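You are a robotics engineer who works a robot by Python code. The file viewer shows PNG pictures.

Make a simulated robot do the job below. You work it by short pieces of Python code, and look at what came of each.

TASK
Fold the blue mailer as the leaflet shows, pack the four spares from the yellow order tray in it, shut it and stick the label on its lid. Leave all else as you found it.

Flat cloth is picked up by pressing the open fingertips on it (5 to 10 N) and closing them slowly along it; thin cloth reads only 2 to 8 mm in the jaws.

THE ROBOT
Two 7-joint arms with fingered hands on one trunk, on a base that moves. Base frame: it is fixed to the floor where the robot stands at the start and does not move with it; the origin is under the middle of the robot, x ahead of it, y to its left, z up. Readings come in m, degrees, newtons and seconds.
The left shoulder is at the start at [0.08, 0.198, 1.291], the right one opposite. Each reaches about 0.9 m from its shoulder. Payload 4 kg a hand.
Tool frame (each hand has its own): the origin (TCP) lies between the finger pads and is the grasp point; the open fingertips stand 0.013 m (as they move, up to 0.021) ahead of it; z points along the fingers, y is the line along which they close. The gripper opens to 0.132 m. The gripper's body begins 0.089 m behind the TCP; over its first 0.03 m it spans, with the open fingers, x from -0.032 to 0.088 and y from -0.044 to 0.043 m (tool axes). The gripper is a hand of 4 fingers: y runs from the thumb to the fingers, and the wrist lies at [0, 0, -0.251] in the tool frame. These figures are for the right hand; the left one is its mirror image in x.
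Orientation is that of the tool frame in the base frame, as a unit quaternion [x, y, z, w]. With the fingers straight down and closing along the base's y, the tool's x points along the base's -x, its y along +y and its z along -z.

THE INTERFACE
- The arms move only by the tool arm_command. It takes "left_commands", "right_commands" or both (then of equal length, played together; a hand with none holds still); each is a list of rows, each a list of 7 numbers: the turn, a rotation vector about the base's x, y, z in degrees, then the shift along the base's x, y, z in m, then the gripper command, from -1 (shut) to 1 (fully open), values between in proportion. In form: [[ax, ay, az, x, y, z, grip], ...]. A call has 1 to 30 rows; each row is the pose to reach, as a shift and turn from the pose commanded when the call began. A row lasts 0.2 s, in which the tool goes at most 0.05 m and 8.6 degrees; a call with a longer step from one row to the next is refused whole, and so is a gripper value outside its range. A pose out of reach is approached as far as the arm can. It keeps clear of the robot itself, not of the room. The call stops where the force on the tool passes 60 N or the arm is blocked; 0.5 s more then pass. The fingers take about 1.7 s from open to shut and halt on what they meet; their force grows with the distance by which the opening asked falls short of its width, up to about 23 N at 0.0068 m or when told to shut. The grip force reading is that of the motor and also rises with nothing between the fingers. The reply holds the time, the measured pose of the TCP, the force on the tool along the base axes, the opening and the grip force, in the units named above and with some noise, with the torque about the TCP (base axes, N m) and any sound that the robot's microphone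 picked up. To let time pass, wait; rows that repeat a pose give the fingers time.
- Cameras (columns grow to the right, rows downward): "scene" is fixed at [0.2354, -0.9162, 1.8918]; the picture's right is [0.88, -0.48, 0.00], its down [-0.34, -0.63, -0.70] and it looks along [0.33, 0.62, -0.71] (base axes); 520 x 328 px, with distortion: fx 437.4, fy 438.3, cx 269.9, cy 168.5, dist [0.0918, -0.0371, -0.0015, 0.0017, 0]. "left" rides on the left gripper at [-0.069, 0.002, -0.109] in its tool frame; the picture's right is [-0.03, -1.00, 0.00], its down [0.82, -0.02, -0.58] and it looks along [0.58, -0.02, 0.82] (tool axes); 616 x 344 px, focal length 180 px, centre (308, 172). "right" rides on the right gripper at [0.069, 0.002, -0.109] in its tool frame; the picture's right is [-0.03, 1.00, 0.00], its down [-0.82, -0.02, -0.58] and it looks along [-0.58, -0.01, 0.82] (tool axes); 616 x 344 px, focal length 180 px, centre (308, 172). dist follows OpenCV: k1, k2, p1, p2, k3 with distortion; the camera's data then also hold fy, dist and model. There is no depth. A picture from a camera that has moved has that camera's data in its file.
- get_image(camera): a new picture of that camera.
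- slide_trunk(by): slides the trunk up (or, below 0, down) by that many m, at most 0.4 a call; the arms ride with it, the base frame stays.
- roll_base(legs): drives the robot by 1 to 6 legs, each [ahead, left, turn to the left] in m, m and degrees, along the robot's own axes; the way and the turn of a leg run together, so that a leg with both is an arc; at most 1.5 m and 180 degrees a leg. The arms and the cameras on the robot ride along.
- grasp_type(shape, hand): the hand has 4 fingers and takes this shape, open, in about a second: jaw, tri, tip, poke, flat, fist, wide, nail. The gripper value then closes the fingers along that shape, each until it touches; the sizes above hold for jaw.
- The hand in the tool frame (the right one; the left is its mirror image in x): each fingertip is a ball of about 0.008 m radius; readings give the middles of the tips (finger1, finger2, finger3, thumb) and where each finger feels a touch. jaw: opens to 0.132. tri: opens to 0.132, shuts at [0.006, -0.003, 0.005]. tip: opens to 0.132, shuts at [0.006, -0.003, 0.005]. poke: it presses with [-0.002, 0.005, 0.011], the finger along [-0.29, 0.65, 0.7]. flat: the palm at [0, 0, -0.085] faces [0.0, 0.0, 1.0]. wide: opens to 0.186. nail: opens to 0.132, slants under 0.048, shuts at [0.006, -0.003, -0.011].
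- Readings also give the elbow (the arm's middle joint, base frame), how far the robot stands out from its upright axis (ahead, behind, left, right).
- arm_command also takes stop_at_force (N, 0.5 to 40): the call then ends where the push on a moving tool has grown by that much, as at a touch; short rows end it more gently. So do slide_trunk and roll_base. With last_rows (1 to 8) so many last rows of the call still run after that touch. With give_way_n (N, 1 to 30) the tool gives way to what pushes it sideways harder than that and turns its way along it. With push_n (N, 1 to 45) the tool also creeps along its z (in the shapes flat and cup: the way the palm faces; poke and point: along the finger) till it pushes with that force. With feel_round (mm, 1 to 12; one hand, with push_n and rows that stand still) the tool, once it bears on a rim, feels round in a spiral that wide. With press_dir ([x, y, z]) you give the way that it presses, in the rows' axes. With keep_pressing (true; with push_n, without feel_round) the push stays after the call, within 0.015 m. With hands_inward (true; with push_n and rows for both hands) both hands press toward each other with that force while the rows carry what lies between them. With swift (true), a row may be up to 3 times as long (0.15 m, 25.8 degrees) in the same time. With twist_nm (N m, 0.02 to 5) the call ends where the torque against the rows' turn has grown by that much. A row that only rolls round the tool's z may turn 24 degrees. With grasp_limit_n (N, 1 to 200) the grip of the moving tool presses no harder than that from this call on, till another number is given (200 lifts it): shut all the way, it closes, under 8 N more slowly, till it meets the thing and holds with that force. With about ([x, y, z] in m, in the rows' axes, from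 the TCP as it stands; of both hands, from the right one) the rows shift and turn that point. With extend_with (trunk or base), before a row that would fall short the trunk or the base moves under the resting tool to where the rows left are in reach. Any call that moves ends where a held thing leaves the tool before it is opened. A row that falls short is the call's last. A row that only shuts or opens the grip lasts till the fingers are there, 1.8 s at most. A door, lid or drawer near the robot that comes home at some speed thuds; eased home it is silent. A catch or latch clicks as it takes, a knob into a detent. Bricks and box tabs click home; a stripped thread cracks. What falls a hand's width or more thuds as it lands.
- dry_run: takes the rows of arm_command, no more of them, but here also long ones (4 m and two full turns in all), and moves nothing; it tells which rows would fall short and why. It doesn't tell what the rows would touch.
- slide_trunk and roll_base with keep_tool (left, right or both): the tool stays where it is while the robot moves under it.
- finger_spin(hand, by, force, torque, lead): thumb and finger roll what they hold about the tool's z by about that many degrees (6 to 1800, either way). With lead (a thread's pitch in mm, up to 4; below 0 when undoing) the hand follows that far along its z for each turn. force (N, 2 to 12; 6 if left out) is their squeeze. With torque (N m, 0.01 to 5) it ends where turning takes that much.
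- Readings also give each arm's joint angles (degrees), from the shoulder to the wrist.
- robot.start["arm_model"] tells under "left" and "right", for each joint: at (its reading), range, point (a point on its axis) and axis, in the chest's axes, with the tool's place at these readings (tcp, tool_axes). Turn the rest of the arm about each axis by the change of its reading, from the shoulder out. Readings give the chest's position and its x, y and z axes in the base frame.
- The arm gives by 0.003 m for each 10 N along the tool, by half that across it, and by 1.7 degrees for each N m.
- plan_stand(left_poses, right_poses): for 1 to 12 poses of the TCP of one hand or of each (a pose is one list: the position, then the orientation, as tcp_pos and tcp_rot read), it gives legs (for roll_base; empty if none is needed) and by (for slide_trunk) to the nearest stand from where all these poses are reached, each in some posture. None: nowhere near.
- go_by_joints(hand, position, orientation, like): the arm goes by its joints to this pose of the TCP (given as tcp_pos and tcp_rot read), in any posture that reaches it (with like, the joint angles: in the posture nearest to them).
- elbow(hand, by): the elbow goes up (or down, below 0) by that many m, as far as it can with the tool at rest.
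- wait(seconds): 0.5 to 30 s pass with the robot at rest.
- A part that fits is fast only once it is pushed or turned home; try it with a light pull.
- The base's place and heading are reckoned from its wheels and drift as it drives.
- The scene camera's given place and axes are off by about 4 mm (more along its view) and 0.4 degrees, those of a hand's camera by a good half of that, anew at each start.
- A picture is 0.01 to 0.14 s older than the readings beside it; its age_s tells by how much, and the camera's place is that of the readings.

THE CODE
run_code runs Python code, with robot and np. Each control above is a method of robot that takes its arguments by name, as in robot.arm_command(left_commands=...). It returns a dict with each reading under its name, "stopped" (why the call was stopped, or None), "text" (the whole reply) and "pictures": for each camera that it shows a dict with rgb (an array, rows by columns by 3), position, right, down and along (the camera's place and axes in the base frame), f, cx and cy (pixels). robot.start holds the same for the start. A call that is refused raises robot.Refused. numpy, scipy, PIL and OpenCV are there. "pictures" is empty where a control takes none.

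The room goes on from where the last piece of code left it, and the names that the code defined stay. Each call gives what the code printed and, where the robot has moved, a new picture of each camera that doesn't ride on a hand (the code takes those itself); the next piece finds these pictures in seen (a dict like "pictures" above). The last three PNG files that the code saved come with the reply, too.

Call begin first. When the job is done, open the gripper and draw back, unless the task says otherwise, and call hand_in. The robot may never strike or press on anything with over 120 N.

Request:
begin()

```text
The code runs in /workdir/runs/start0.
time_s: 0.0
left_tcp_pos: [0.3654, 0.3906, 0.9485]
left_tcp_rot: [0.001, 1.0, 0.001, -0.001]
left_force: [-0.3, 1.1, -0.1]
left_moment: [-0.01, 0.03, -0.01]
left_grip_width: 0.1323
left_gripper_force: 0.1
left_shape: jaw
left_fingertips: [[-0.0184, 0.0735, 0.0055], [0.018, 0.0737, 0.004], [0.0184, -0.0742, 0.0042], [-0.0179, -0.074, 0.0055]]
left_joint angles: [34.1, -39.0, 95.1, 60.2, 68.1, -157.3, 123.9]
left_elbow: [0.1238, 0.2305, 1.0965]
right_tcp_pos: [0.3165, 0.0028, 0.9482]
right_tcp_rot: [0.0, 1.0, 0.0, 0.0]
right_force: [-0.1, 0.1, 0.3]
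right_moment: [0.02, 0.0, -0.01]
right_grip_width: 0.1318
right_gripper_force: 0.1
right_shape: jaw
right_fingertips: [[0.0174, 0.0737, 0.0055], [-0.0182, 0.0744, 0.0045], [-0.0182, -0.0735, 0.004], [0.017, -0.0743, 0.0049]]
right_joint angles: [-40.3, -46.9, 93.9, 71.1, 105.8, 163.9, 56.1]
right_elbow: [0.0997, -0.1813, 1.0866]
trunk travel left (down, up): [-0.701, 0.139]
robot x, y, heading: [0.0031, 0.0013, 0.1]
stands out: [0.46, 0.275, 0.475, 0.36]
chest position: [0.0017, 0.0012, 1.2905]
chest axes: [[1.0, 0.0, -0.001], [0.0, 1.0, -0.0007], [0.001, 0.0007, 1.0]]
at 0 s; pictures: scene
```

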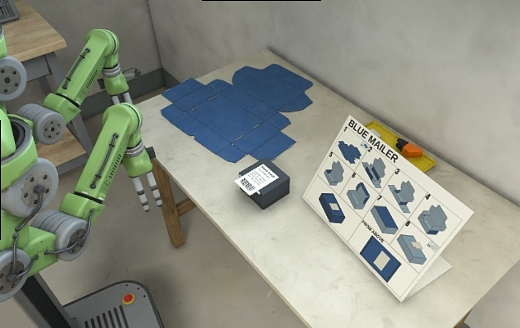

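```python
from PIL import Image
import cv2, json
print(robot.start.keys())
def save(p,name,s=1):
    im=Image.fromarray(p['rgb'] if isinstance(p,dict) else p)
    if s!=1: im=im.resize((int(im.width*s),int(im.height*s)),Image.LANCZOS)
    im.save(name)
sc=robot.start['pictures']['scene']
print({k:v for k,v in sc.items() if k!='rgb'})
save(sc,'scene.png',3)
l=robot.get_image(camera='left'); r=robot.get_image(camera='right')
print(l.keys())
print({k:v for k,v in l['pictures']['left'].items() if k!='rgb'})
save(l['pictures']['left'],'l.png',2); save(r['pictures']['right'],'r.png',2)
print(robot.start['arm_model'])
```

```text
dict_keys(['stopped', 'text', 'time_s', 'left_tcp_pos', 'left_tcp_rot', 'left_force', 'left_moment', 'left_grip_width', 'left_gripper_force', 'left_shape', 'left_fingertips', 'left_joint angles', 'left_elbow', 'right_tcp_pos', 'right_tcp_rot', 'right_force', 'right_moment', 'right_grip_width', 'right_gripper_force', 'right_shape', 'right_fingertips', 'right_joint angles', 'right_elbow', 'trunk travel left (down, up)', 'robot x, y, heading', 'stands out', 'chest position', 'chest axes', 'pictures', 'arm_model'])
{'position': array([ 0.2354, -0.9162,  1.8918]), 'right': array([ 0.8785, -0.4778,  0.    ]), 'down': array([-0.3409, -0.6267, -0.7007]), 'along': array([ 0.3348,  0.6156, -0.7134]), 'f': 437.4, 'cx': 269.9, 'cy': 168.5, 'fy': 438.3, 'dist': array([ 0.0918, -0.0371, -0.0015,  0.0017,  0.    ]), 'model': 'radial', 'age_s': 0.113}
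dict_keys(['stopped', 'text', 'taken', 'pictures'])
{'position': array([0.4356, 0.3931, 1.0565]), 'right': array([ 0.0248, -0.9997, -0.0013]), 'down': array([-0.8159, -0.021 ,  0.5778]), 'along': array([-0.5777, -0.0132, -0.8162]), 'f': 180.0, 'cx': 308.0, 'cy': 172.0, 'age_s': 0.11}
{'left': {'at': [34.11, -38.99, 95.11, 60.18, 68.08, -157.33, 123.95], 'range': [[-107.0, 107.0], [-66.0, 124.0], [-26.0, 95.0], [2.0, 147.0], [-164.0, 164.0], [-164.0, 164.0], [-172.0, 172.0]], 'point': [[0.0786, 0.1966, 0.1004], [0.0787, 0.1967, 0.0003], [-0.0087, 0.1375, -0.1303], [0.1235, 0.227, -0.1938], [0.2091, 0.285, -0.1827], [0.363, 0.3893, -0.0906], [0.3632, 0.3895, -0.1606]], 'axis': [[-0.001, -0.0007, 1.0], [0.5608, -0.828, 0.0], [0.5608, -0.828, 0.0], [0.5608, -0.828, 0.0], [-0.7418, -0.5024, -0.4442], [-0.4852, -0.7191, 0.4975], [-0.0016, -0.0026, 1.0]], 'slides': [False, False, False, False, False, False, False], 'tcp': [0.3634, 0.3899, -0.3419], 'tool_axes': [[-1.0, 0.0012, -0.0016], [0.0012, 1.0, 0.0026], [0.0016, 0.0026, -1.0]]}, 'right': {'at': [-40.27, -46.93, 93.85, 71.15, 105.83, 163.87, 56.11], 'range': [[-107.0, 107.0], [-66.0, 124.0], [-26.0, 95.0], [2.0, 147.0], [-164.0, 164.0], [-164.0, 164.0], [-172.0, 172.0]], 'point': [[0.0786, -0.1984, 0.1001], [0.0787, -0.1984, 0.0001], [-0.0148, -0.2776, -0.1147], [0.0976, -0.1824, -0.203], [0.1763, -0.1157, -0.1887], [0.3159, 0.0026, -0.0909], [0.316, 0.0026, -0.1609]], 'axis': [[0.001, 0.0007, -1.0], [0.6464, -0.763, 0.0002], [0.6464, -0.763, 0.0002], [0.6464, -0.763, 0.0002], [0.6728, 0.5701, 0.4715], [0.4836, 0.7192, -0.4988], [0.0012, 0.001, -1.0]], 'slides': [False, False, False, False, False, False, False], 'tcp': [0.3162, 0.0028, -0.3422], 'tool_axes': [[-1.0, 0.0001, -0.0012], [0.0001, 1.0, 0.001], [0.0012, 0.001, -1.0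]]}}
at 0 s; pictures: scene.png, l.png, r.png
```

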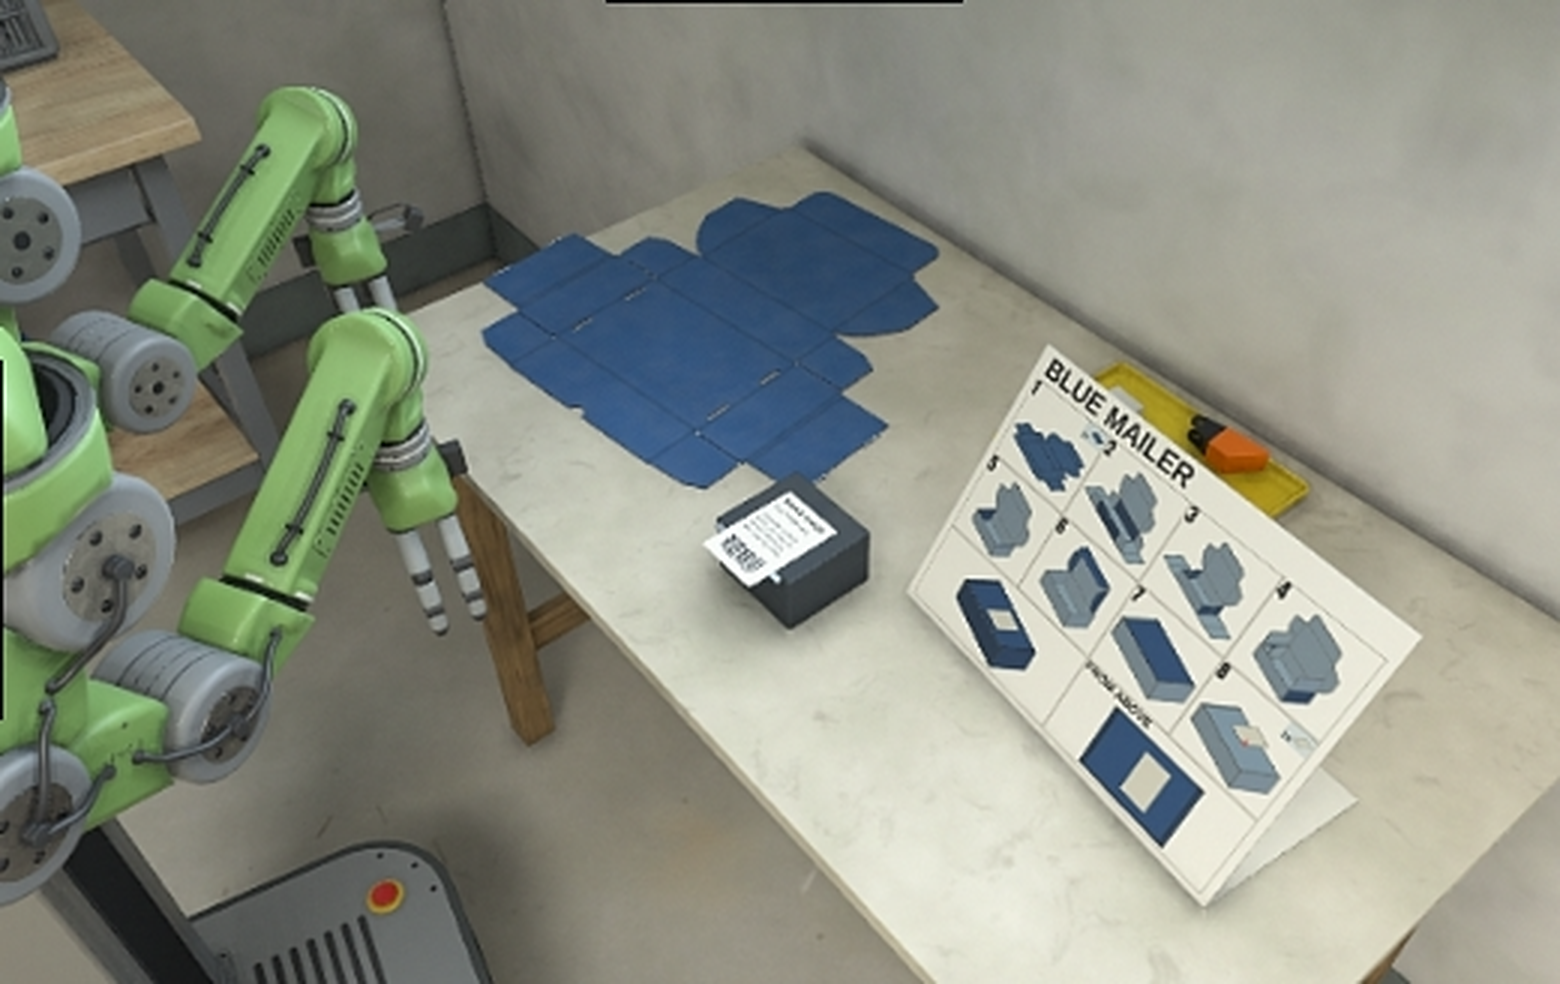

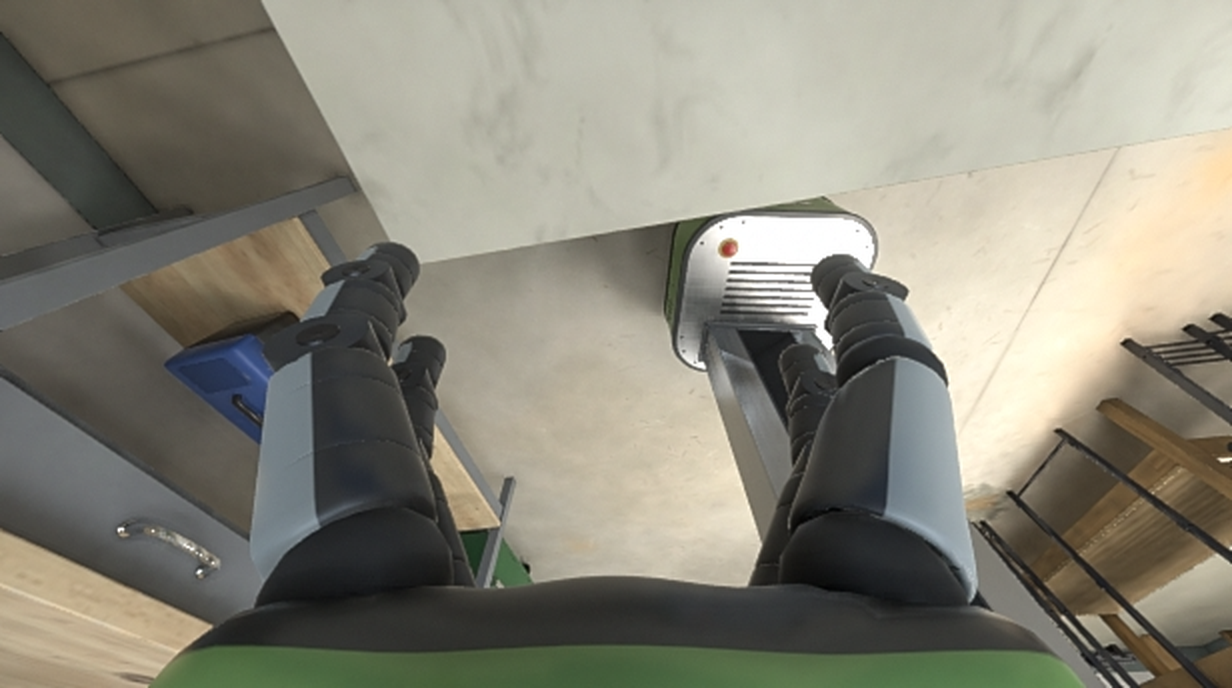

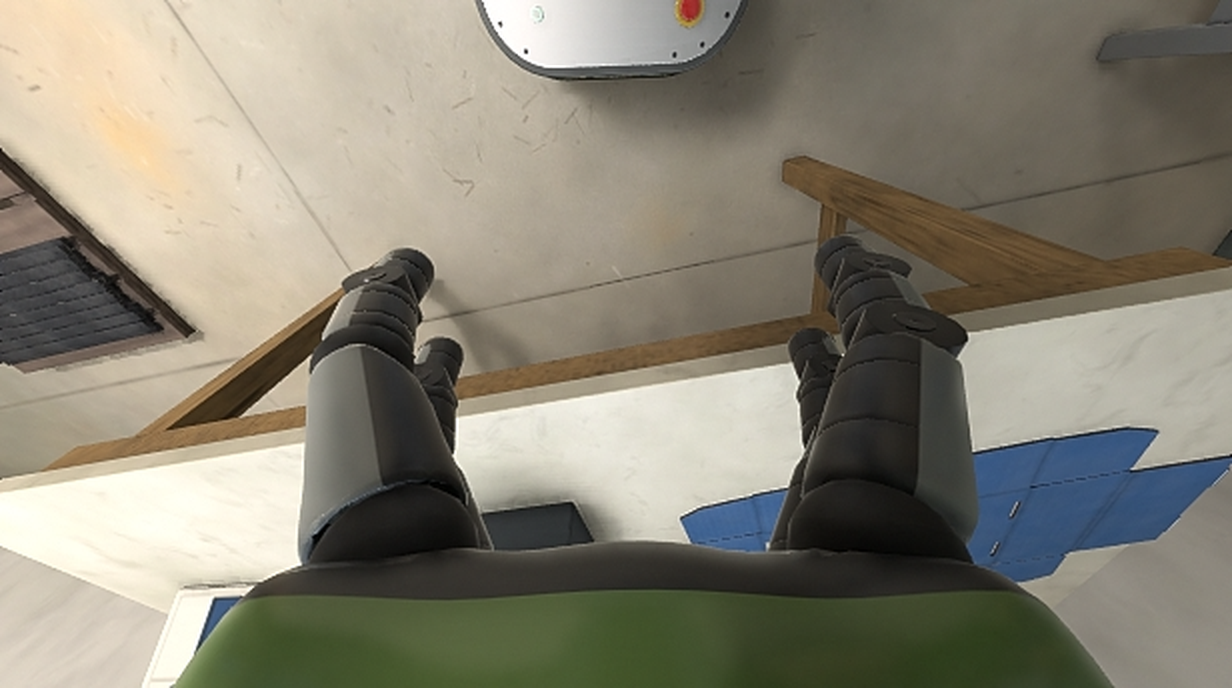

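```python
from scipy.spatial.transform import Rotation as Rot
np.set_printoptions(precision=4,suppress=True,linewidth=160)
def ray(c,u,v):
    fy=c.get('fy',c['f'])
    if 'dist' in c and c['dist'] is not None:
        K=np.array([[c['f'],0,c['cx']],[0,fy,c['cy']],[0,0,1.]])
        x,y=cv2.undistortPoints(np.array([[[u,v]]],float),K,np.array(c['dist'],float))[0,0]
    else: x,y=(u-c['cx'])/c['f'],(v-c['cy'])/fy
    d=np.array(c['along'])+x*np.array(c['right'])+y*np.array(c['down'])
    return np.array(c['position']),d/np.linalg.norm(d)
def onz(c,u,v,z):
    o,d=ray(c,u,v); return o+d*(z-o[2])/d[2]
def tri(*obs):
    A=np.zeros((3,3));b=np.zeros(3);rs=[]
    for c,u,v in obs:
        o,d=ray(c,u,v);M=np.eye(3)-np.outer(d,d);A+=M;b+=M@o;rs.append((o,M))
    p=np.linalg.solve(A,b);return p,[float(np.linalg.norm(M@(p-o))) for o,M in rs]
def proj(c,P):
    P=np.atleast_2d(P)-np.array(c['position'])
    z=P@np.array(c['along']);x=P@np.array(c['right'])/z;y=P@np.array(c['down'])/z
    if 'dist' in c and c['dist'] is not None:
        k1,k2,p1,p2,k3=c['dist'];r2=x*x+y*y;f=1+k1*r2+k2*r2*r2+k3*r2**3
        x,y=x*f+2*p1*x*y+p2*(r2+2*x*x),y*f+p1*(r2+2*y*y)+2*p2*x*y
    return np.stack([c['cx']+c['f']*x,c['cy']+c.get('fy',c['f'])*y],1)
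R0=r['pictures']['right'];L0=l['pictures']['left']
print(tri((sc,484/3,335/3),(R0,1158/2,430/2)))
print(tri((sc,707/3,488/3),(R0,682/2,519/2)))
print(tri((sc,485/3,283/3),(R0,1232/2,458/2)))
```

```text
(array([0.5053, 0.4646, 0.8423]), [0.007075140330519277, 0.007075140330519411])
(array([0.6386, 0.0692, 0.8437]), [0.0007135691631749576, 0.0007135691631750649])
(array([0.5424, 0.5616, 0.8459]), [0.00479413591774136, 0.0047941359177411606])
at 0 s; pictures: none, as the robot has not moved
```

```python
ZT=0.845
for n,(u,v) in dict(tableFL=(805,143),tableNL=(410,315),tableN1=(930,984),tableF=(1560,620),tableR=(1360,984),leafBL=(907,593),leafBR=(1205,905),trayA=(1120,362),trayB=(1308,490),disp=(790,628),disp2=(868,585),
  b1=(553,337),b2=(698,431),b3=(797,364),b4=(656,277),lid1=(822,192),lid2=(938,250)).items():
    print(n,onz(sc,u/3,v/3,ZT))
def topview(c,x0,x1,y0,y1,z,res=0.001):
    xs=np.arange(x1,x0,-res);ys=np.arange(y1,y0,-res)
    X,Y=np.meshgrid(xs,ys,indexing='ij')
    P=np.stack([X.ravel(),Y.ravel(),np.full(X.size,z)],1)
    uv=proj(c,P).astype(np.float32)
    behind=((P-c['position'])@c['along'])<0.01
    uv[behind]=-10
    return cv2.remap(c['rgb'],uv[:,0].reshape(X.shape),uv[:,1].reshape(X.shape),cv2.INTER_CUBIC)
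save(topview(sc,0.3,1.3,-0.9,0.8,ZT),'top.png')
```

```text
tableFL [1.0877 0.6664 0.845 ]
tableNL [0.4375 0.5351 0.845 ]
tableN1 [ 0.5514 -0.5404  0.845 ]
tableF [ 1.311  -0.5149  0.845 ]
tableR [ 0.8583 -0.7018  0.845 ]
leafBL [ 0.7549 -0.1744  0.845 ]
leafBR [ 0.7945 -0.5917  0.845 ]
trayA [1.1843 0.0219 0.845 ]
trayB [ 1.2262 -0.2575  0.845 ]
disp [ 0.6251 -0.1574  0.845 ]
disp2 [ 0.7246 -0.1454  0.845 ]
b1 [0.5828 0.4065 0.845 ]
b2 [0.6694 0.1585 0.845 ]
b3 [0.8308 0.2117 0.845 ]
b4 [0.7502 0.4623 0.845 ]
lid1 [1.0457 0.5367 0.845 ]
lid2 [1.1157 0.334  0.845 ]
at 0 s; pictures: top.png
```

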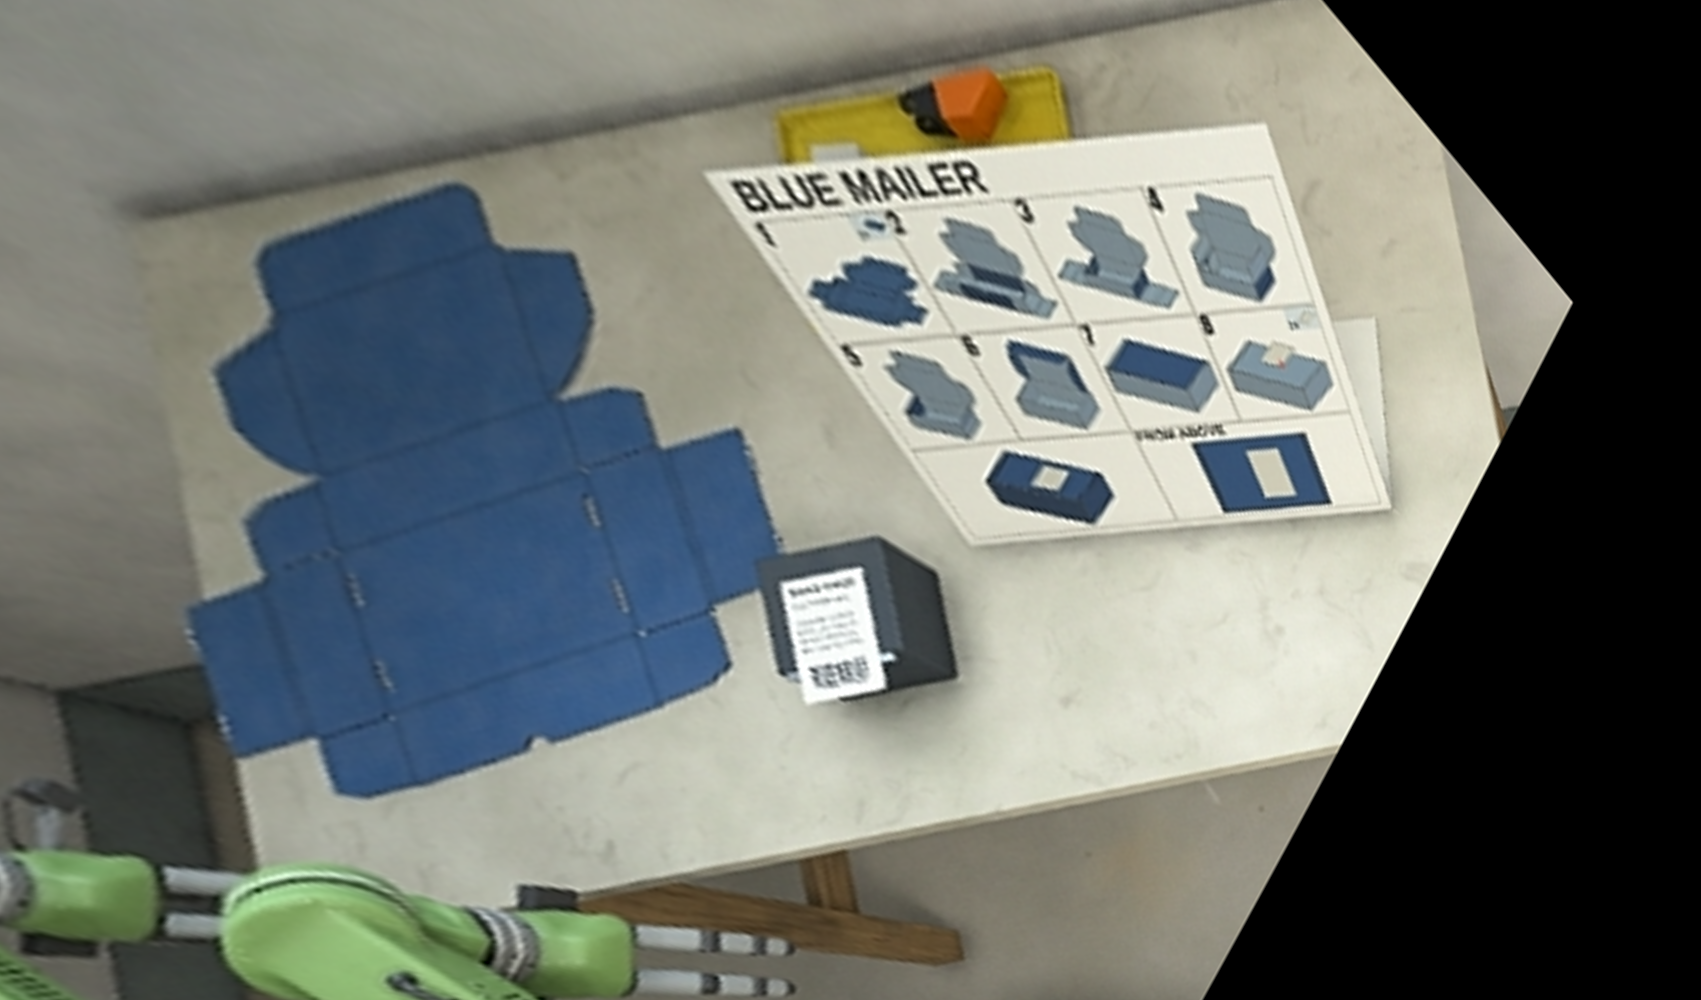

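```python
BL=onz(sc,907/3,593/3,ZT);BR=onz(sc,1205/3,905/3,ZT)
e=(BR-BL);e/=np.linalg.norm(e)
def onplane(c,u,v,p0,n):
    o,d=ray(c,u,v);return o+d*((p0-o)@n)/(d@n)
TL=onplane(sc,1048/3,345/3,BL,e);TR=onplane(sc,1422/3,636/3,BR,e)
print(BL,BR,TL,TR)
S={}
def upd(res):
    global last
    last=res
    for k,v in res.items():
        if k not in('text','pictures'): S[k]=v
    return res
upd(robot.start)
def pose(h): return np.array(S[h+'_tcp_pos']),Rot.from_quat(S[h+'_tcp_rot'])
G={'left':1.0,'right':1.0}
def frame(z,y=None,x=None):
    z=np.array(z,float);z/=np.linalg.norm(z)
    if y is not None:
        y=np.array(y,float);y=y-z*(y@z);y/=np.linalg.norm(y);x=np.cross(y,z)
    else:
        x=np.array(x,float);x=x-z*(x@z);x/=np.linalg.norm(x);y=np.cross(z,x)
    return Rot.from_matrix(np.stack([x,y,z],1))
def mkrows(h,wps,step=0.04,astep=7.0,start=None):
    p0,R0_=start if start else pose(h)
    rows=[];pp,Rp,gp=p0,R0_,G[h]
    for w in wps:
        p=np.array(w[0],float) if w[0] is not None else pp
        R=w[1] if len(w)>1 and w[1] is not None else Rp
        g=w[2] if len(w)>2 and w[2] is not None else gp
        dr=(R*Rp.inv()).as_rotvec()
        n=max(1,int(np.ceil(np.linalg.norm(p-pp)/step)),int(np.ceil(np.degrees(np.linalg.norm(dr))/astep)))
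        for i in range(1,n+1):
            t=i/n;Ri=Rot.from_rotvec(dr*t)*Rp
            rows.append(list(np.degrees((Ri*R0_.inv()).as_rotvec()))+list(pp+(p-pp)*t-p0)+[g])
        pp,Rp,gp=p,R,g
    return [[float(x) for x in r_] for r_ in rows]
def st(h=None):
    for hh in ([h] if h else ['left','right']):
        print(hh,'p',np.array(S[hh+'_tcp_pos']),'F',S[hh+'_force'],'w',S[hh+'_grip_width'],'gf',S[hh+'_gripper_force'],'J',S[hh+'_joint angles'])
    if last.get('stopped'): print('STOPPED',last['stopped'])
def pic(h):
    return robot.get_image(camera=h)['pictures'][h]
cen=(BL+BR+TL+TR)/4; nrm=np.cross(e,TL-BL);nrm/=np.linalg.norm(nrm);print(cen,nrm)
```

```text
[ 0.7549 -0.1744  0.845 ] [ 0.7945 -0.5917  0.845 ] [ 0.9031 -0.1604  1.1073] [ 0.9447 -0.5774  1.1032]
[ 0.8493 -0.376   0.9751] [-0.8658 -0.082   0.4935]
at 0 s; pictures: none, as the robot has not moved
```

```python
CAM={'right':np.array([0.069,0.002,-0.109]),'left':np.array([-0.069,0.002,-0.109])}
def dry(h,wps):
    rows=mkrows(h,wps,step=0.15,astep=25)
    res=robot.dry_run(**{h+'_commands':rows});print(res['text']);return res
def move(h,wps,step=0.04,astep=7.0,**kw):
    rows=mkrows(h,wps,step,astep)
    p0,R0_=pose(h)
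    # chunks of 30 rows
    offR=Rot.identity();offp=np.zeros(3)
    for i in range(0,len(rows),30):
        ch=rows[i:i+30]
        ch2=[[float(x) for x in list(np.degrees((Rot.from_rotvec(np.radians(r_[:3]))*offR.inv()).as_rotvec()))+list(np.array(r_[3:6])-offp)+[r_[6]]] for r_ in ch]
        res=upd(robot.arm_command(**{h+'_commands':ch2},**kw))
        G[h]=ch[-1][6]
        if res['stopped']: print('STOP:',res['stopped']);break
        offR=Rot.from_rotvec(np.radians(ch[-1][:3]));offp=np.array(ch[-1][3:6])
    return res
Rv=frame([np.cos(np.radians(46)),0.07,-np.sin(np.radians(46))],y=[-0.09,1,0])
camp=cen+nrm*0.25
pv=camp-Rv.apply(CAM['right']);print(pv)
dry('right',[([0.36,-0.05,1.06],),([0.5,-0.35,1.08],),(pv,Rv)])
```

```text
[ 0.7579 -0.3864  1.0683]
right hand would fall short: row 1, 2, 3, 4, 5, 6 (row 1: joint 3, 6 at its end (1 is at the shoulder); short by 0.127 m and 0.0 degrees; another posture of the arm reaches the last pose; with extend_with the robot looks for a place from which the rows are in reach)
right fingertips at the last pose, as now bent (base frame): [[0.742, -0.313, 1.053], [0.768, -0.311, 1.078], [0.782, -0.458, 1.077], [0.756, -0.46, 1.052]]
at 0 s; pictures: scene
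```

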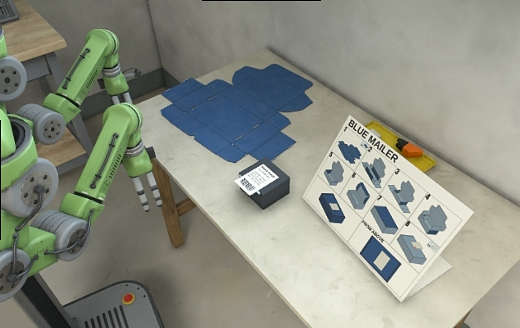

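```python
from scipy.optimize import least_squares
AM=robot.start['arm_model']
def chest(): return np.array(S['chest position']),np.array(S['chest axes']).T
def rotm(a,t):
    K=np.array([[0,-a[2],a[1]],[a[2],0,-a[0]],[-a[1],a[0],0]]);return np.eye(3)+np.sin(t)*K+(1-np.cos(t))*K@K
AMn={h:dict(at=np.array(AM[h]['at']),pt=np.array(AM[h]['point']),ax=np.array(AM[h]['axis'])/np.linalg.norm(AM[h]['axis'],axis=1)[:,None],tcp=np.array(AM[h]['tcp']),R=Rot.from_matrix(np.array(AM[h]['tool_axes']).T).as_matrix(),rng=np.array(AM[h]['range'])) for h in AM}
def fk(h,q,ch=None,full=False):
    m=AMn[h];cp,cR=ch if ch else chest()
    R=cR.copy();t=cp.copy();pts=[];axs=[]
    for i in range(7):
        pts.append(R@m['pt'][i]+t);axs.append(R@m['ax'][i])
        Ri=rotm(m['ax'][i],np.radians(q[i]-m['at'][i]))
        t=t+R@(m['pt'][i]-Ri@m['pt'][i]);R=R@Ri
    p=R@m['tcp']+t;Rt=R@m['R']
    return (p,Rt,np.array(pts),np.array(axs)) if full else (p,Rt)
def ik1(h,p,R,q0,ch=None,margin=2,it=80):
    m=AMn[h];lo=m['rng'][:,0]+margin;hi=m['rng'][:,1]-margin
    q=np.clip(np.array(q0,float),lo,hi);Rm=R.as_matrix()
    for k in range(it):
        pp,RR,pts,axs=fk(h,q,ch,True)
        er=np.r_[p-pp,0.3*cv2.Rodrigues(Rm@RR.T)[0].ravel()]
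        if np.linalg.norm(er)<3e-4: break
        J=np.vstack([np.cross(axs,pp-pts).T,0.3*axs.T])
        free=np.ones(7,bool)
        for _ in range(3):
            Jf=J*free;dq=np.degrees(Jf.T@np.linalg.solve(Jf@Jf.T+4e-4*np.eye(6),er))
            bad=((q<=lo+1e-6)&(dq<0))|((q>=hi-1e-6)&(dq>0))
            if not (bad&free).any():break
            free&=~bad
        s=np.abs(dq).max()
        if s>20:dq*=20/s
        q=np.clip(q+dq,lo,hi)
    return q,float(np.linalg.norm(er))
def iks(h,p,R,ch=None,n=30,seed=0):
    rg=np.random.default_rng(seed);m=AMn[h];out=[]
    for i in range(n):
        q0=S[h+'_joint angles'] if i==0 else rg.uniform(m['rng'][:,0]*0.8,m['rng'][:,1]*0.8)
        q,e_=ik1(h,np.array(p,float),R,q0,ch)
        if e_<1e-3: out.append(q)
    return out
def marg(h,q):
    m=AMn[h];return float(np.minimum(q-m['rng'][:,0],m['rng'][:,1]-q).min())
for h in AM:
    p,R,pts,axs=fk(h,S[h+'_joint angles'],full=True);print(p,pts,np.linalg.norm(np.diff(pts,axis=0),axis=1),[np.degrees(np.arccos(axs[i]@axs[i+1]*.99999)) for i in range(6)])
import time;t=time.time()
for q in iks('right',pv,Rv): print(q.round(0),marg('right',q))
print(time.time()-t)
print(fk('right',[0]*7,full=True))
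```

```text
[0.3649 0.3907 0.9479] [[ 0.0804  0.1979  1.3907]
 [ 0.0804  0.1979  1.2906]
 [-0.0072  0.1386  1.1601]
 [ 0.125   0.228   1.0964]
 [ 0.2106  0.286   1.1074]
 [ 0.3646  0.3904  1.1992]
 [ 0.3648  0.3905  1.1292]] [0.1001 0.1679 0.1718 0.104  0.2075 0.07  ] [np.float64(89.99892289274231), np.float64(0.25623009814664727), np.float64(0.25623009814664727), np.float64(90.0008146651438), np.float64(59.98681598113023), np.float64(59.99127543489355)]
[0.3176 0.004  0.9483] [[ 0.0804 -0.1971  1.3907]
 [ 0.0804 -0.1972  1.2907]
 [-0.0131 -0.2765  1.1759]
 [ 0.0992 -0.1812  1.0877]
 [ 0.1779 -0.1145  1.1019]
 [ 0.3175  0.0039  1.1996]
 [ 0.3176  0.0039  1.1296]] [0.1    0.1679 0.1717 0.1041 0.2075 0.07  ] [np.float64(90.00502478834002), np.float64(0.25607126895230736), np.float64(0.25607126895230736), np.float64(89.99965386874817), np.float64(59.9856270751883), np.float64(59.992398050498075)]
[ 22.  28.  70.   6.  43. -78. -97.] 4.44961185409268
[ 22.  29.  72.   4.  43. -77. -98.] 2.0
[ 22.  29.  72.   4.  43. -77. -98.] 2.0
[ 22.  29.  72.   4.  43. -77. -98.] 2.0
[  22.   61.  -23.   89.   52. -104.  -79.] 3.0566425995113384
[ 22.  29.  72.   4.  43. -77. -98.] 2.0
[  22.   39.   23.   62.   50. -100.  -82.] 48.69780605424154
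[ 22.  28.  67.  13.  44. -81. -95.] 10.624229711429262
[ 22.  36.  30.  56.  49. -98. -83.] 54.30857048820416
[  22.   47.    4.   75.   52. -103.  -80.] 29.913215001875553
0.3950362205505371
(array([ 0.0801, -0.1972,  0.3983]), array([[-0.0001,  1.    , -0.0002],
       [ 1.    ,  0.0001,  0.    ],
       [ 0.    , -0.0002, -1.    ]]), array([[ 0.0804, -0.1971,  1.3907],
       [ 0.0804, -0.1972,  1.2907],
       [ 0.0803, -0.1972,  1.1227],
       [ 0.1162, -0.1972,  0.9548],
       [ 0.0802, -0.1972,  0.8571],
       [ 0.0802, -0.1972,  0.6496],
       [ 0.0801, -0.1972,  0.5796]]), array([[-0.    , -0.    , -1.    ],
       [ 0.    , -1.    ,  0.0001],
       [ 0.    , -1.    ,  0.0001],
       [ 0.    , -1.    ,  0.0001],
       [-0.0001, -0.0001, -1.    ],
       [-0.0001, -0.8659, -0.5001],
       [-0.0002,  0.    , -1.    ]]))
at 0 s; pictures: none, as the robot has not moved
```

```python
upd(robot.slide_trunk(by=0.12));st()
dry('right',[([0.5,-0.2,1.08],),([0.58,-0.35,1.08],),(pv,Rv)])
```

```text
left p [0.366  0.3914 1.0666] F [0.4, 0.0, -0.7] w 0.1323 gf 0.0 J [34.2, -39.2, 95.9, 59.7, 68.5, -157.8, 124.4]
right p [0.3182 0.0052 1.0684] F [-0.6, -0.8, -0.5] w 0.1318 gf 0.1 J [-40.3, -47.3, 94.9, 70.4, 105.6, 164.1, 55.9]
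right hand would fall short: row 6 (row 6: joint 5 at its end (1 is at the shoulder); short by 0.038 m and 9.0 degrees; another posture of the arm reaches the last pose; with extend_with the robot looks for a place from which the rows are in reach)
right fingertips at the last pose, as now bent (base frame): [[0.74, -0.315, 1.053], [0.766, -0.313, 1.078], [0.78, -0.46, 1.077], [0.755, -0.463, 1.052]]
at 2 s; pictures: scene
```

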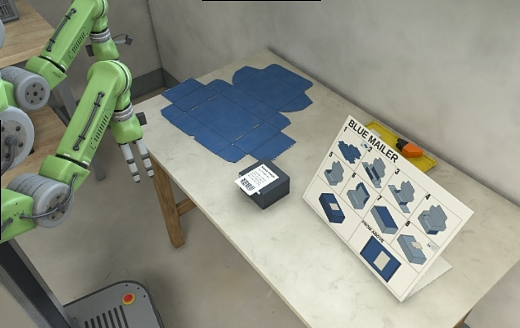

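```python
move('right',[([0.48,-0.28,1.09],)]);st('right')
pv0=pv+nrm*0.10
sol=iks('right',pv0,Rv);sol.sort(key=lambda q:-marg('right',q))
for q in sol[:5]:print(q.round(0))
res=upd(robot.go_by_joints(hand='right',position=[float(x) for x in pv0],orientation=[float(x) for x in Rv.as_quat()],like=[float(x) for x in sol[0]]));st('right')
c=pic('right');save(c,'r.png',2.5)
```

```text
right p [ 0.3713 -0.0895  1.0744] F [0.6, 0.6, 0.4] w 0.1318 gf 0.1 J [-20.2, -48.2, 96.2, 70.6, 104.7, 165.0, 35.0]
[  27.   18.   26.   80.   55. -104.  -84.]
[  27.   18.   26.   80.   55. -104.  -84.]
[  27.   31.    1.   96.   57. -108.  -81.]
[  27.   -2.   83.   26.   47.  -82. -100.]
[  27.   -3.   86.   21.   47.  -80. -102.]
right p [ 0.6717 -0.3945  1.1177] F [0.5, -0.2, -0.4] w 0.1319 gf 0.2 J [27.4, 15.4, 32.6, 76.0, 54.7, -102.8, -84.6]
at 10 s; pictures: scene, r.png
```

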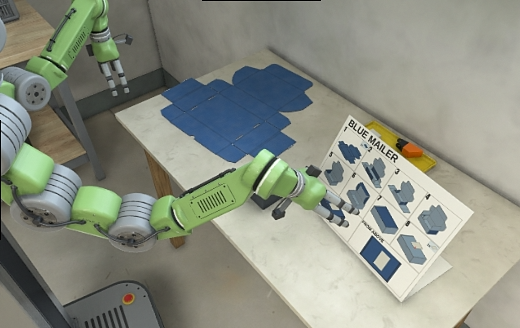

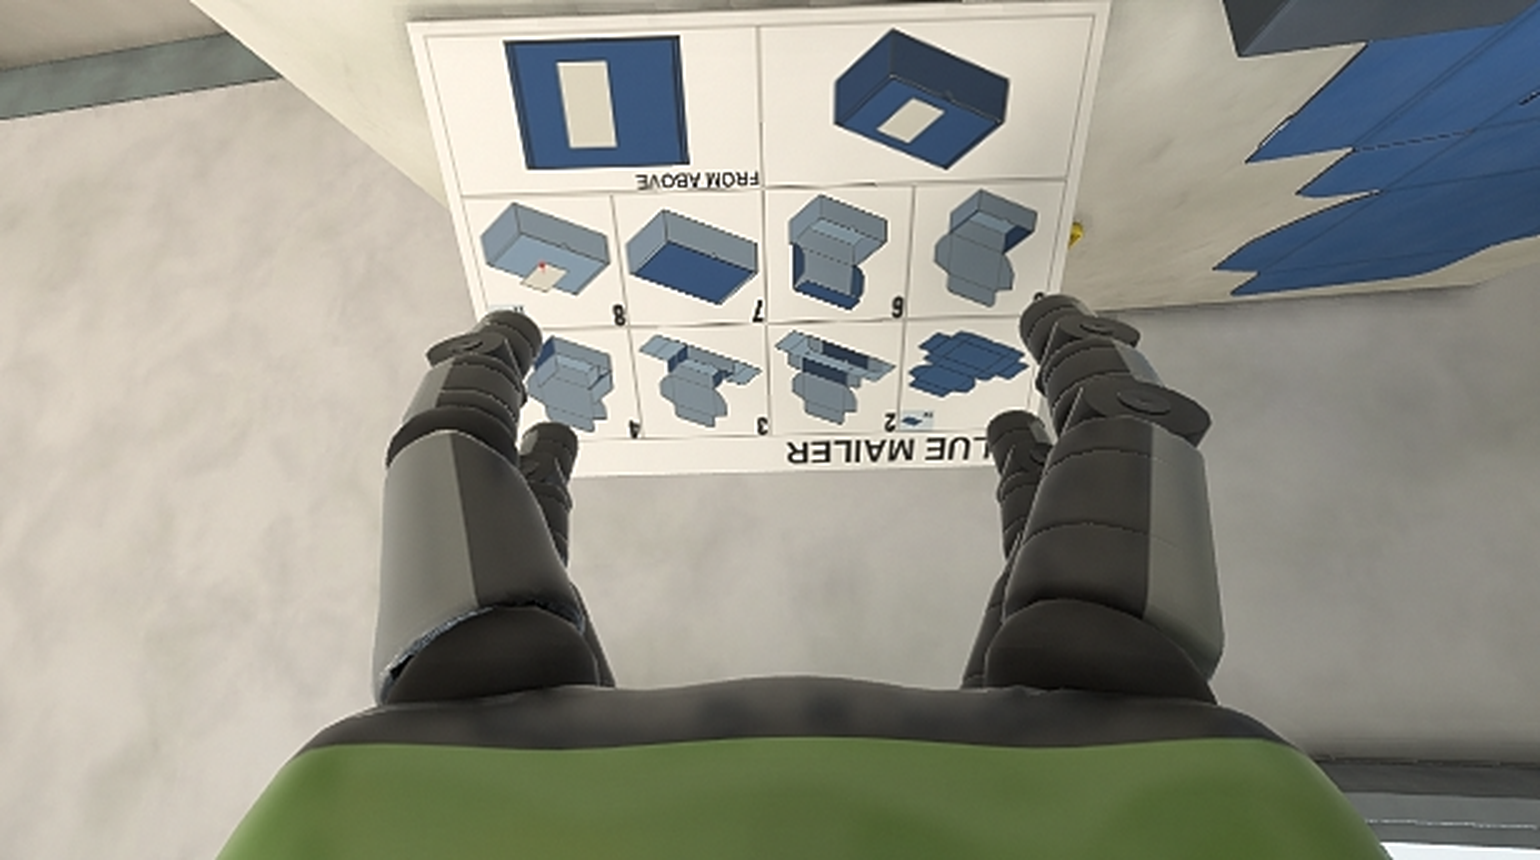

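```python
print(res['text'])
up=(TL-BL)/np.linalg.norm(TL-BL)
def planeview(c,o,ex,ey,w,h,res=0.0004):
    a=np.arange(0,w,res);b=np.arange(0,h,res);B,A=np.meshgrid(b,a,indexing='ij')
    P=o+A.ravel()[:,None]*ex+B.ravel()[:,None]*ey
    uv=proj(c,P).astype(np.float32);uv[((P-c['position'])@c['along'])<0.01]=-10
    return cv2.remap(c['rgb'],uv[:,0].reshape(A.shape),uv[:,1].reshape(A.shape),cv2.INTER_CUBIC)
Rv2=frame([np.cos(np.radians(40)),0.07,-np.sin(np.radians(40))],y=[-0.09,1,0])
LP=[]
for i,dx in enumerate([-0.10,0.10]):
    camp=cen+nrm*0.17+e*dx+up*0.03
    p=camp-Rv2.apply(CAM['right']);print('tip dist',(p-cen)@nrm)
    move('right',[(p,Rv2)]);st('right');c=pic('right');LP.append(c)
    save(planeview(c,TL+e*(-0.01+0.19*i),e,-up,0.25,0.31,0.00025),f'leaf{i}.png')
```

```text
time_s: 10.2
left_tcp_pos: [0.3656, 0.3911, 1.0668]
left_tcp_rot: [0.001, 1.0, 0.001, -0.002]
left_force: [0.7, 0.6, 1.0]
left_moment: [0.02, 0.04, 0.02]
left_grip_width: 0.1323
left_gripper_force: 0.2
left_shape: jaw
left_fingertips: [[-0.0184, 0.0735, 0.0055], [0.018, 0.0737, 0.004], [0.0184, -0.0742, 0.0042], [-0.0179, -0.074, 0.0055]]
left_joint angles: [34.2, -39.3, 96.4, 59.8, 70.0, -159.4, 125.7]
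left_elbow: [0.1261, 0.2291, 1.2152]
right_tcp_pos: [0.6717, -0.3945, 1.1177]
right_tcp_rot: [-0.045, 0.925, 0.022, 0.376]
right_force: [0.5, -0.2, -0.4]
right_moment: [-0.01, 0.02, 0.02]
right_grip_width: 0.1319
right_gripper_force: 0.2
right_shape: jaw
right_fingertips: [[0.0174, 0.0737, 0.0055], [-0.0182, 0.0744, 0.0045], [-0.0182, -0.0735, 0.004], [0.017, -0.0743, 0.0049]]
right_joint angles: [27.4, 15.4, 32.6, 76.0, 54.7, -102.8, -84.6]
right_elbow: [0.2504, -0.2874, 1.1586]
trunk travel left (down, up): [-0.821, 0.019]
robot x, y, heading: [0.0031, 0.0013, 0.1]
stands out: [0.707, 0.275, 0.474, 0.479]
chest position: [0.0017, -0.0003, 1.4062]
chest axes: [[1.0, 0.0, -0.0019], [0.0, 1.0, 0.0003], [0.0019, -0.0003, 1.0]]
tip dist 0.050417853039199455
right p [ 0.8369 -0.2778  1.068 ] F [0.6, 0.2, 0.4] w 0.1319 gf 0.1 J [9.6, 40.3, 12.4, 49.1, 30.4, -62.6, -90.8]
tip dist 0.05041785303919944
right p [ 0.847  -0.4243  1.0689] F [-0.1, 0.4, 0.8] w 0.1319 gf 0.1 J [23.1, 73.8, -7.8, 13.6, 47.5, -45.0, -126.7]
at 14 s; pictures: scene, leaf0.png, leaf1.png
```

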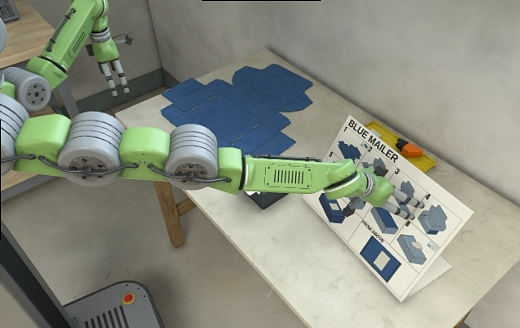

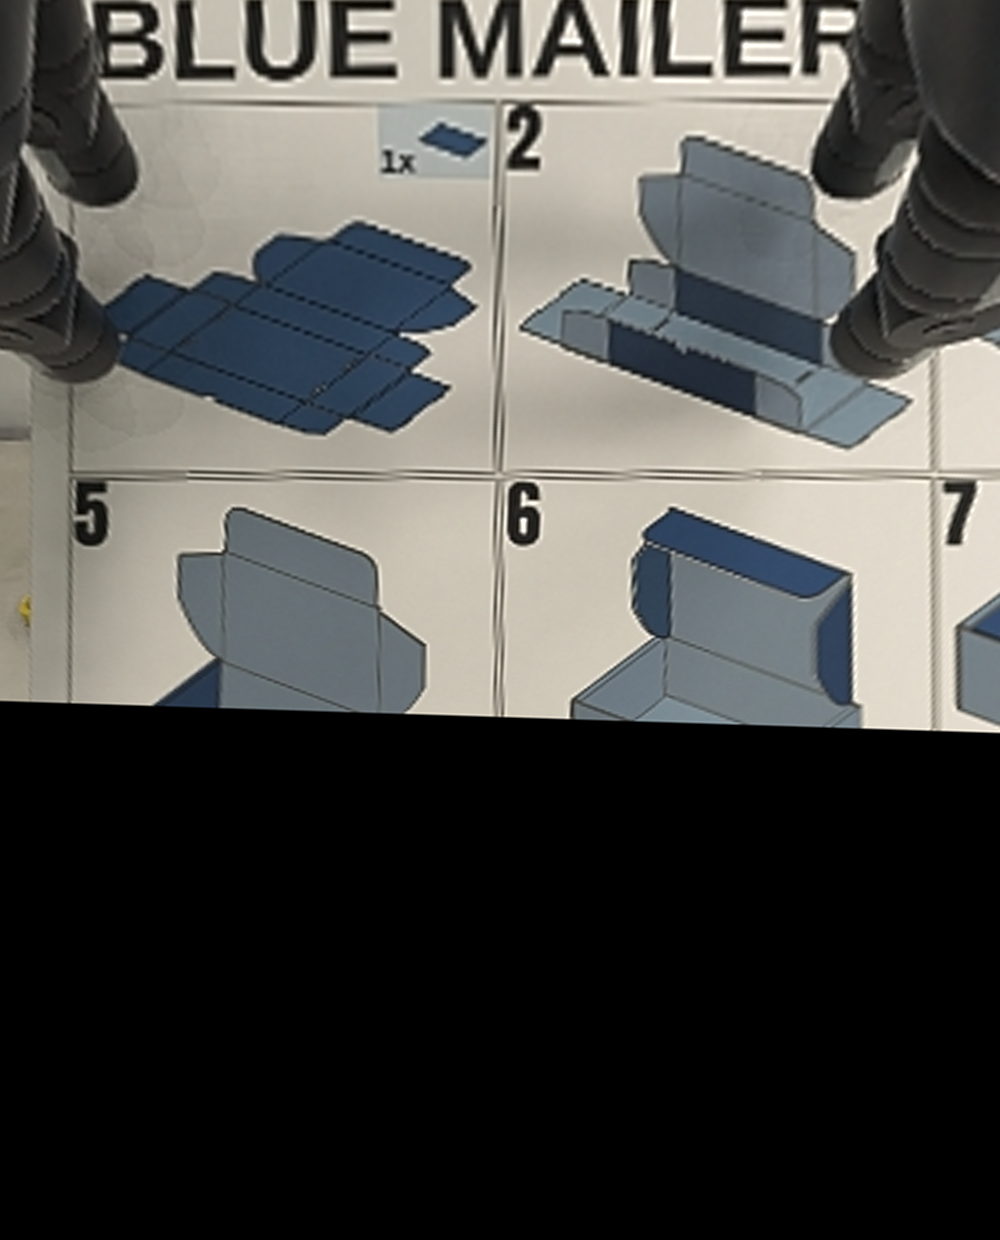

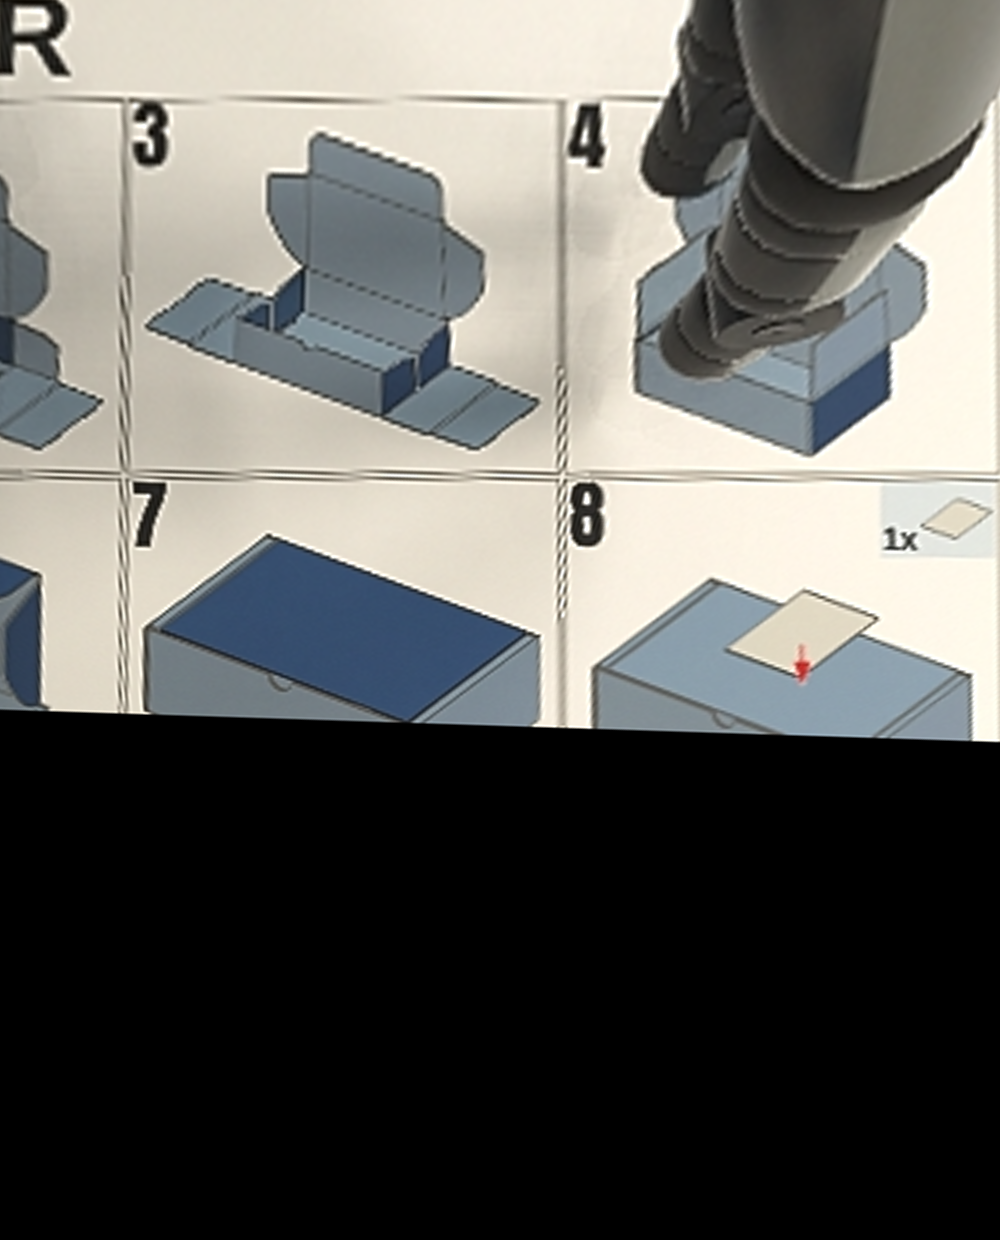

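```python
print(last['text'])
camp=cen+nrm*0.19+e*0.07-up*0.05
p=camp-Rv2.apply(CAM['right']);print(p)
move('right',[(p,Rv2)]);st('right');c=pic('right');LP.append(c)
save(planeview(c,TL+e*(-0.01),e,-up,0.44,0.31,0.0003),'leaf2.png')
```

```text
time_s: 14.2
left_tcp_pos: [0.3657, 0.3911, 1.0667]
left_tcp_rot: [0.001, 1.0, 0.001, -0.002]
left_force: [-0.2, 0.7, -0.5]
left_moment: [0.0, 0.0, 0.0]
left_grip_width: 0.1323
left_gripper_force: 0.1
left_shape: jaw
left_fingertips: [[-0.0184, 0.0735, 0.0055], [0.018, 0.0737, 0.004], [0.0184, -0.0742, 0.0042], [-0.0179, -0.074, 0.0055]]
left_joint angles: [34.3, -39.4, 96.4, 60.1, 70.5, -159.9, 126.1]
left_elbow: [0.1261, 0.2271, 1.2159]
right_tcp_pos: [0.847, -0.4243, 1.0689]
right_tcp_rot: [-0.04, 0.905, 0.02, 0.423]
right_force: [-0.1, 0.4, 0.8]
right_moment: [0.0, 0.01, 0.01]
right_grip_width: 0.1319
right_gripper_force: 0.1
right_shape: jaw
right_fingertips: [[0.0174, 0.0737, 0.0055], [-0.0182, 0.0744, 0.0045], [-0.0182, -0.0735, 0.004], [0.017, -0.0743, 0.0049]]
right_joint angles: [23.1, 73.8, -7.8, 13.6, 47.5, -45.0, -126.7]
right_elbow: [0.3841, -0.3266, 1.3199]
right hand out of reach, approached as far as the arm can: row 5 (row 5: the arm is stretched; short by 0.023 m and 0.0 degrees)
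right joints allow a turn about the tool's z of: [300.0, -50.0]
trunk travel left (down, up): [-0.815, 0.025]
robot x, y, heading: [0.0031, 0.0013, 0.1]
stands out: [0.882, 0.275, 0.474, 0.509]
chest position: [0.0034, 0.0004, 1.4048]
chest axes: [[1.0, -0.0001, -0.0027], [0.0001, 1.0, 0.0003], [0.0027, -0.0003, 1.0]]
[ 0.7944 -0.454   1.0085]
right p [ 0.7921 -0.4517  1.0081] F [-0.3, -0.4, 0.6] w 0.1319 gf 0.1 J [27.7, 49.7, 1.0, 37.8, 49.1, -56.7, -121.4]
at 16 s; pictures: scene, leaf2.png
```

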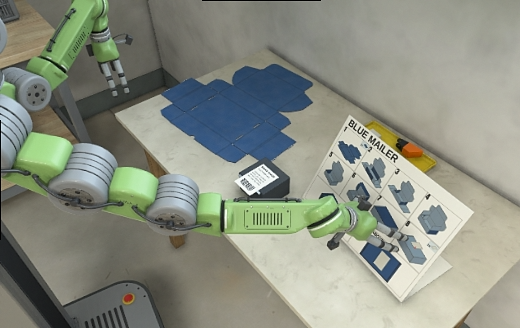

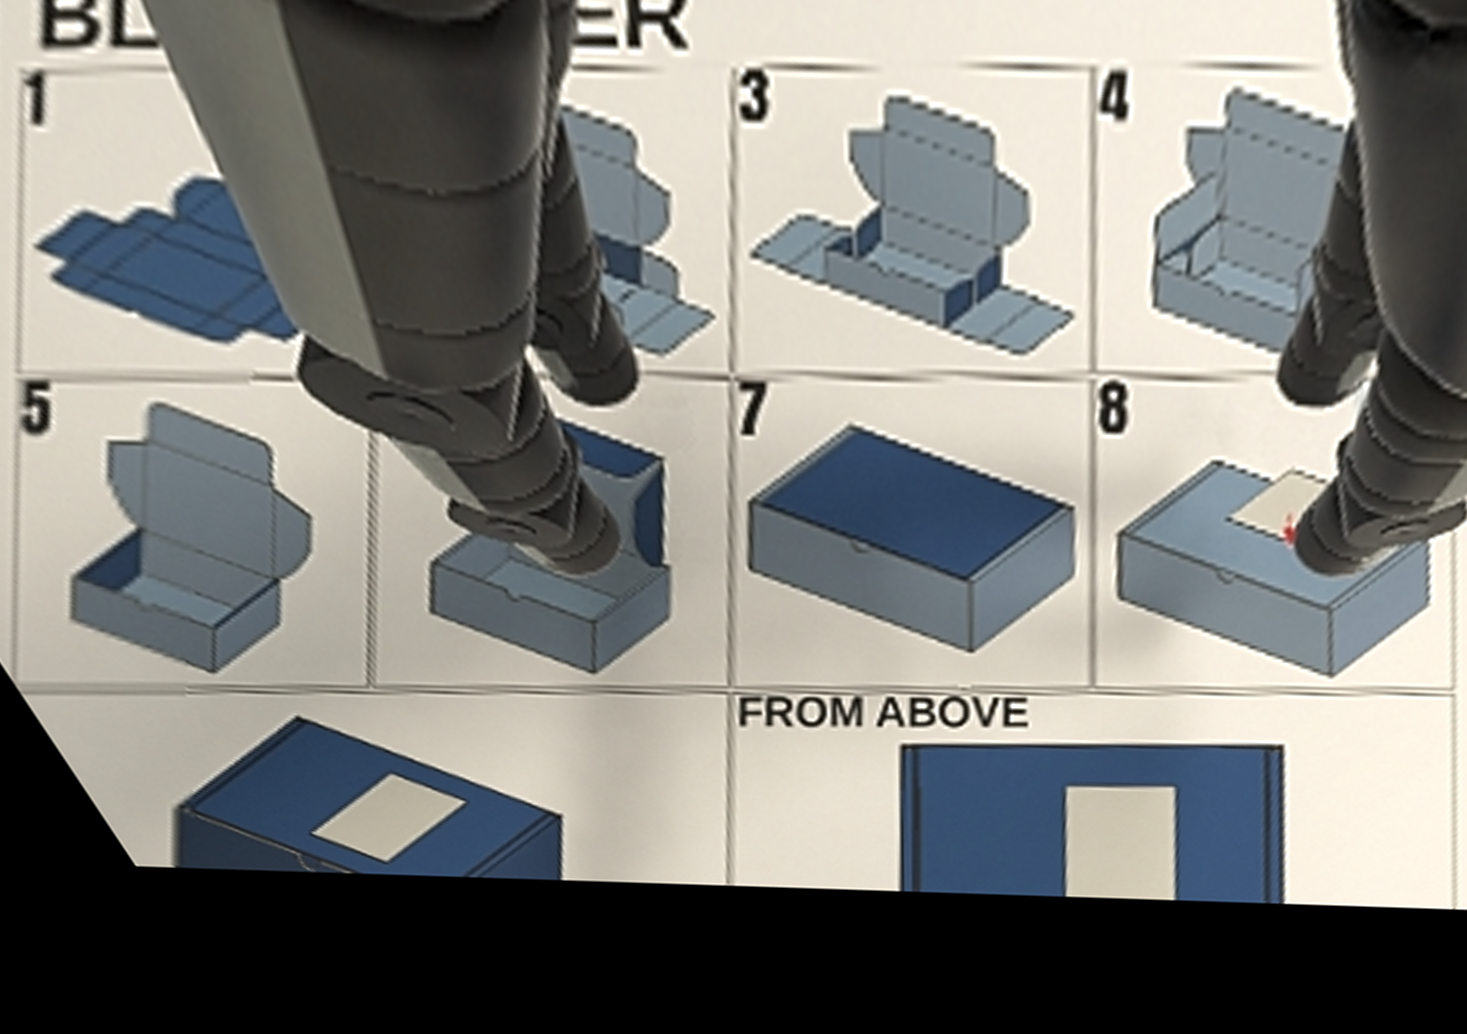

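```python
p=pose('right')[0]+nrm*0.045-up*0.02
move('right',[(p,Rv2)]);st('right');c=pic('right');LP.append(c)
save(planeview(c,TL+e*(-0.01)-up*0.18,e,-up,0.44,0.14,0.0003),'leaf3.png')
move('right',[([0.66,-0.38,1.12],Rv)]);st('right')
```

```text
right p [ 0.7443 -0.4556  1.0147] F [0.7, -0.3, 0.5] w 0.1319 gf 0.0 J [30.3, 34.3, 10.0, 53.8, 50.3, -68.1, -113.9]
right p [ 0.6583 -0.381   1.1191] F [-0.1, 0.3, 0.5] w 0.1319 gf 0.1 J [26.4, 12.3, 33.8, 80.1, 54.9, -105.1, -81.8]
at 19 s; pictures: scene, leaf3.png
```

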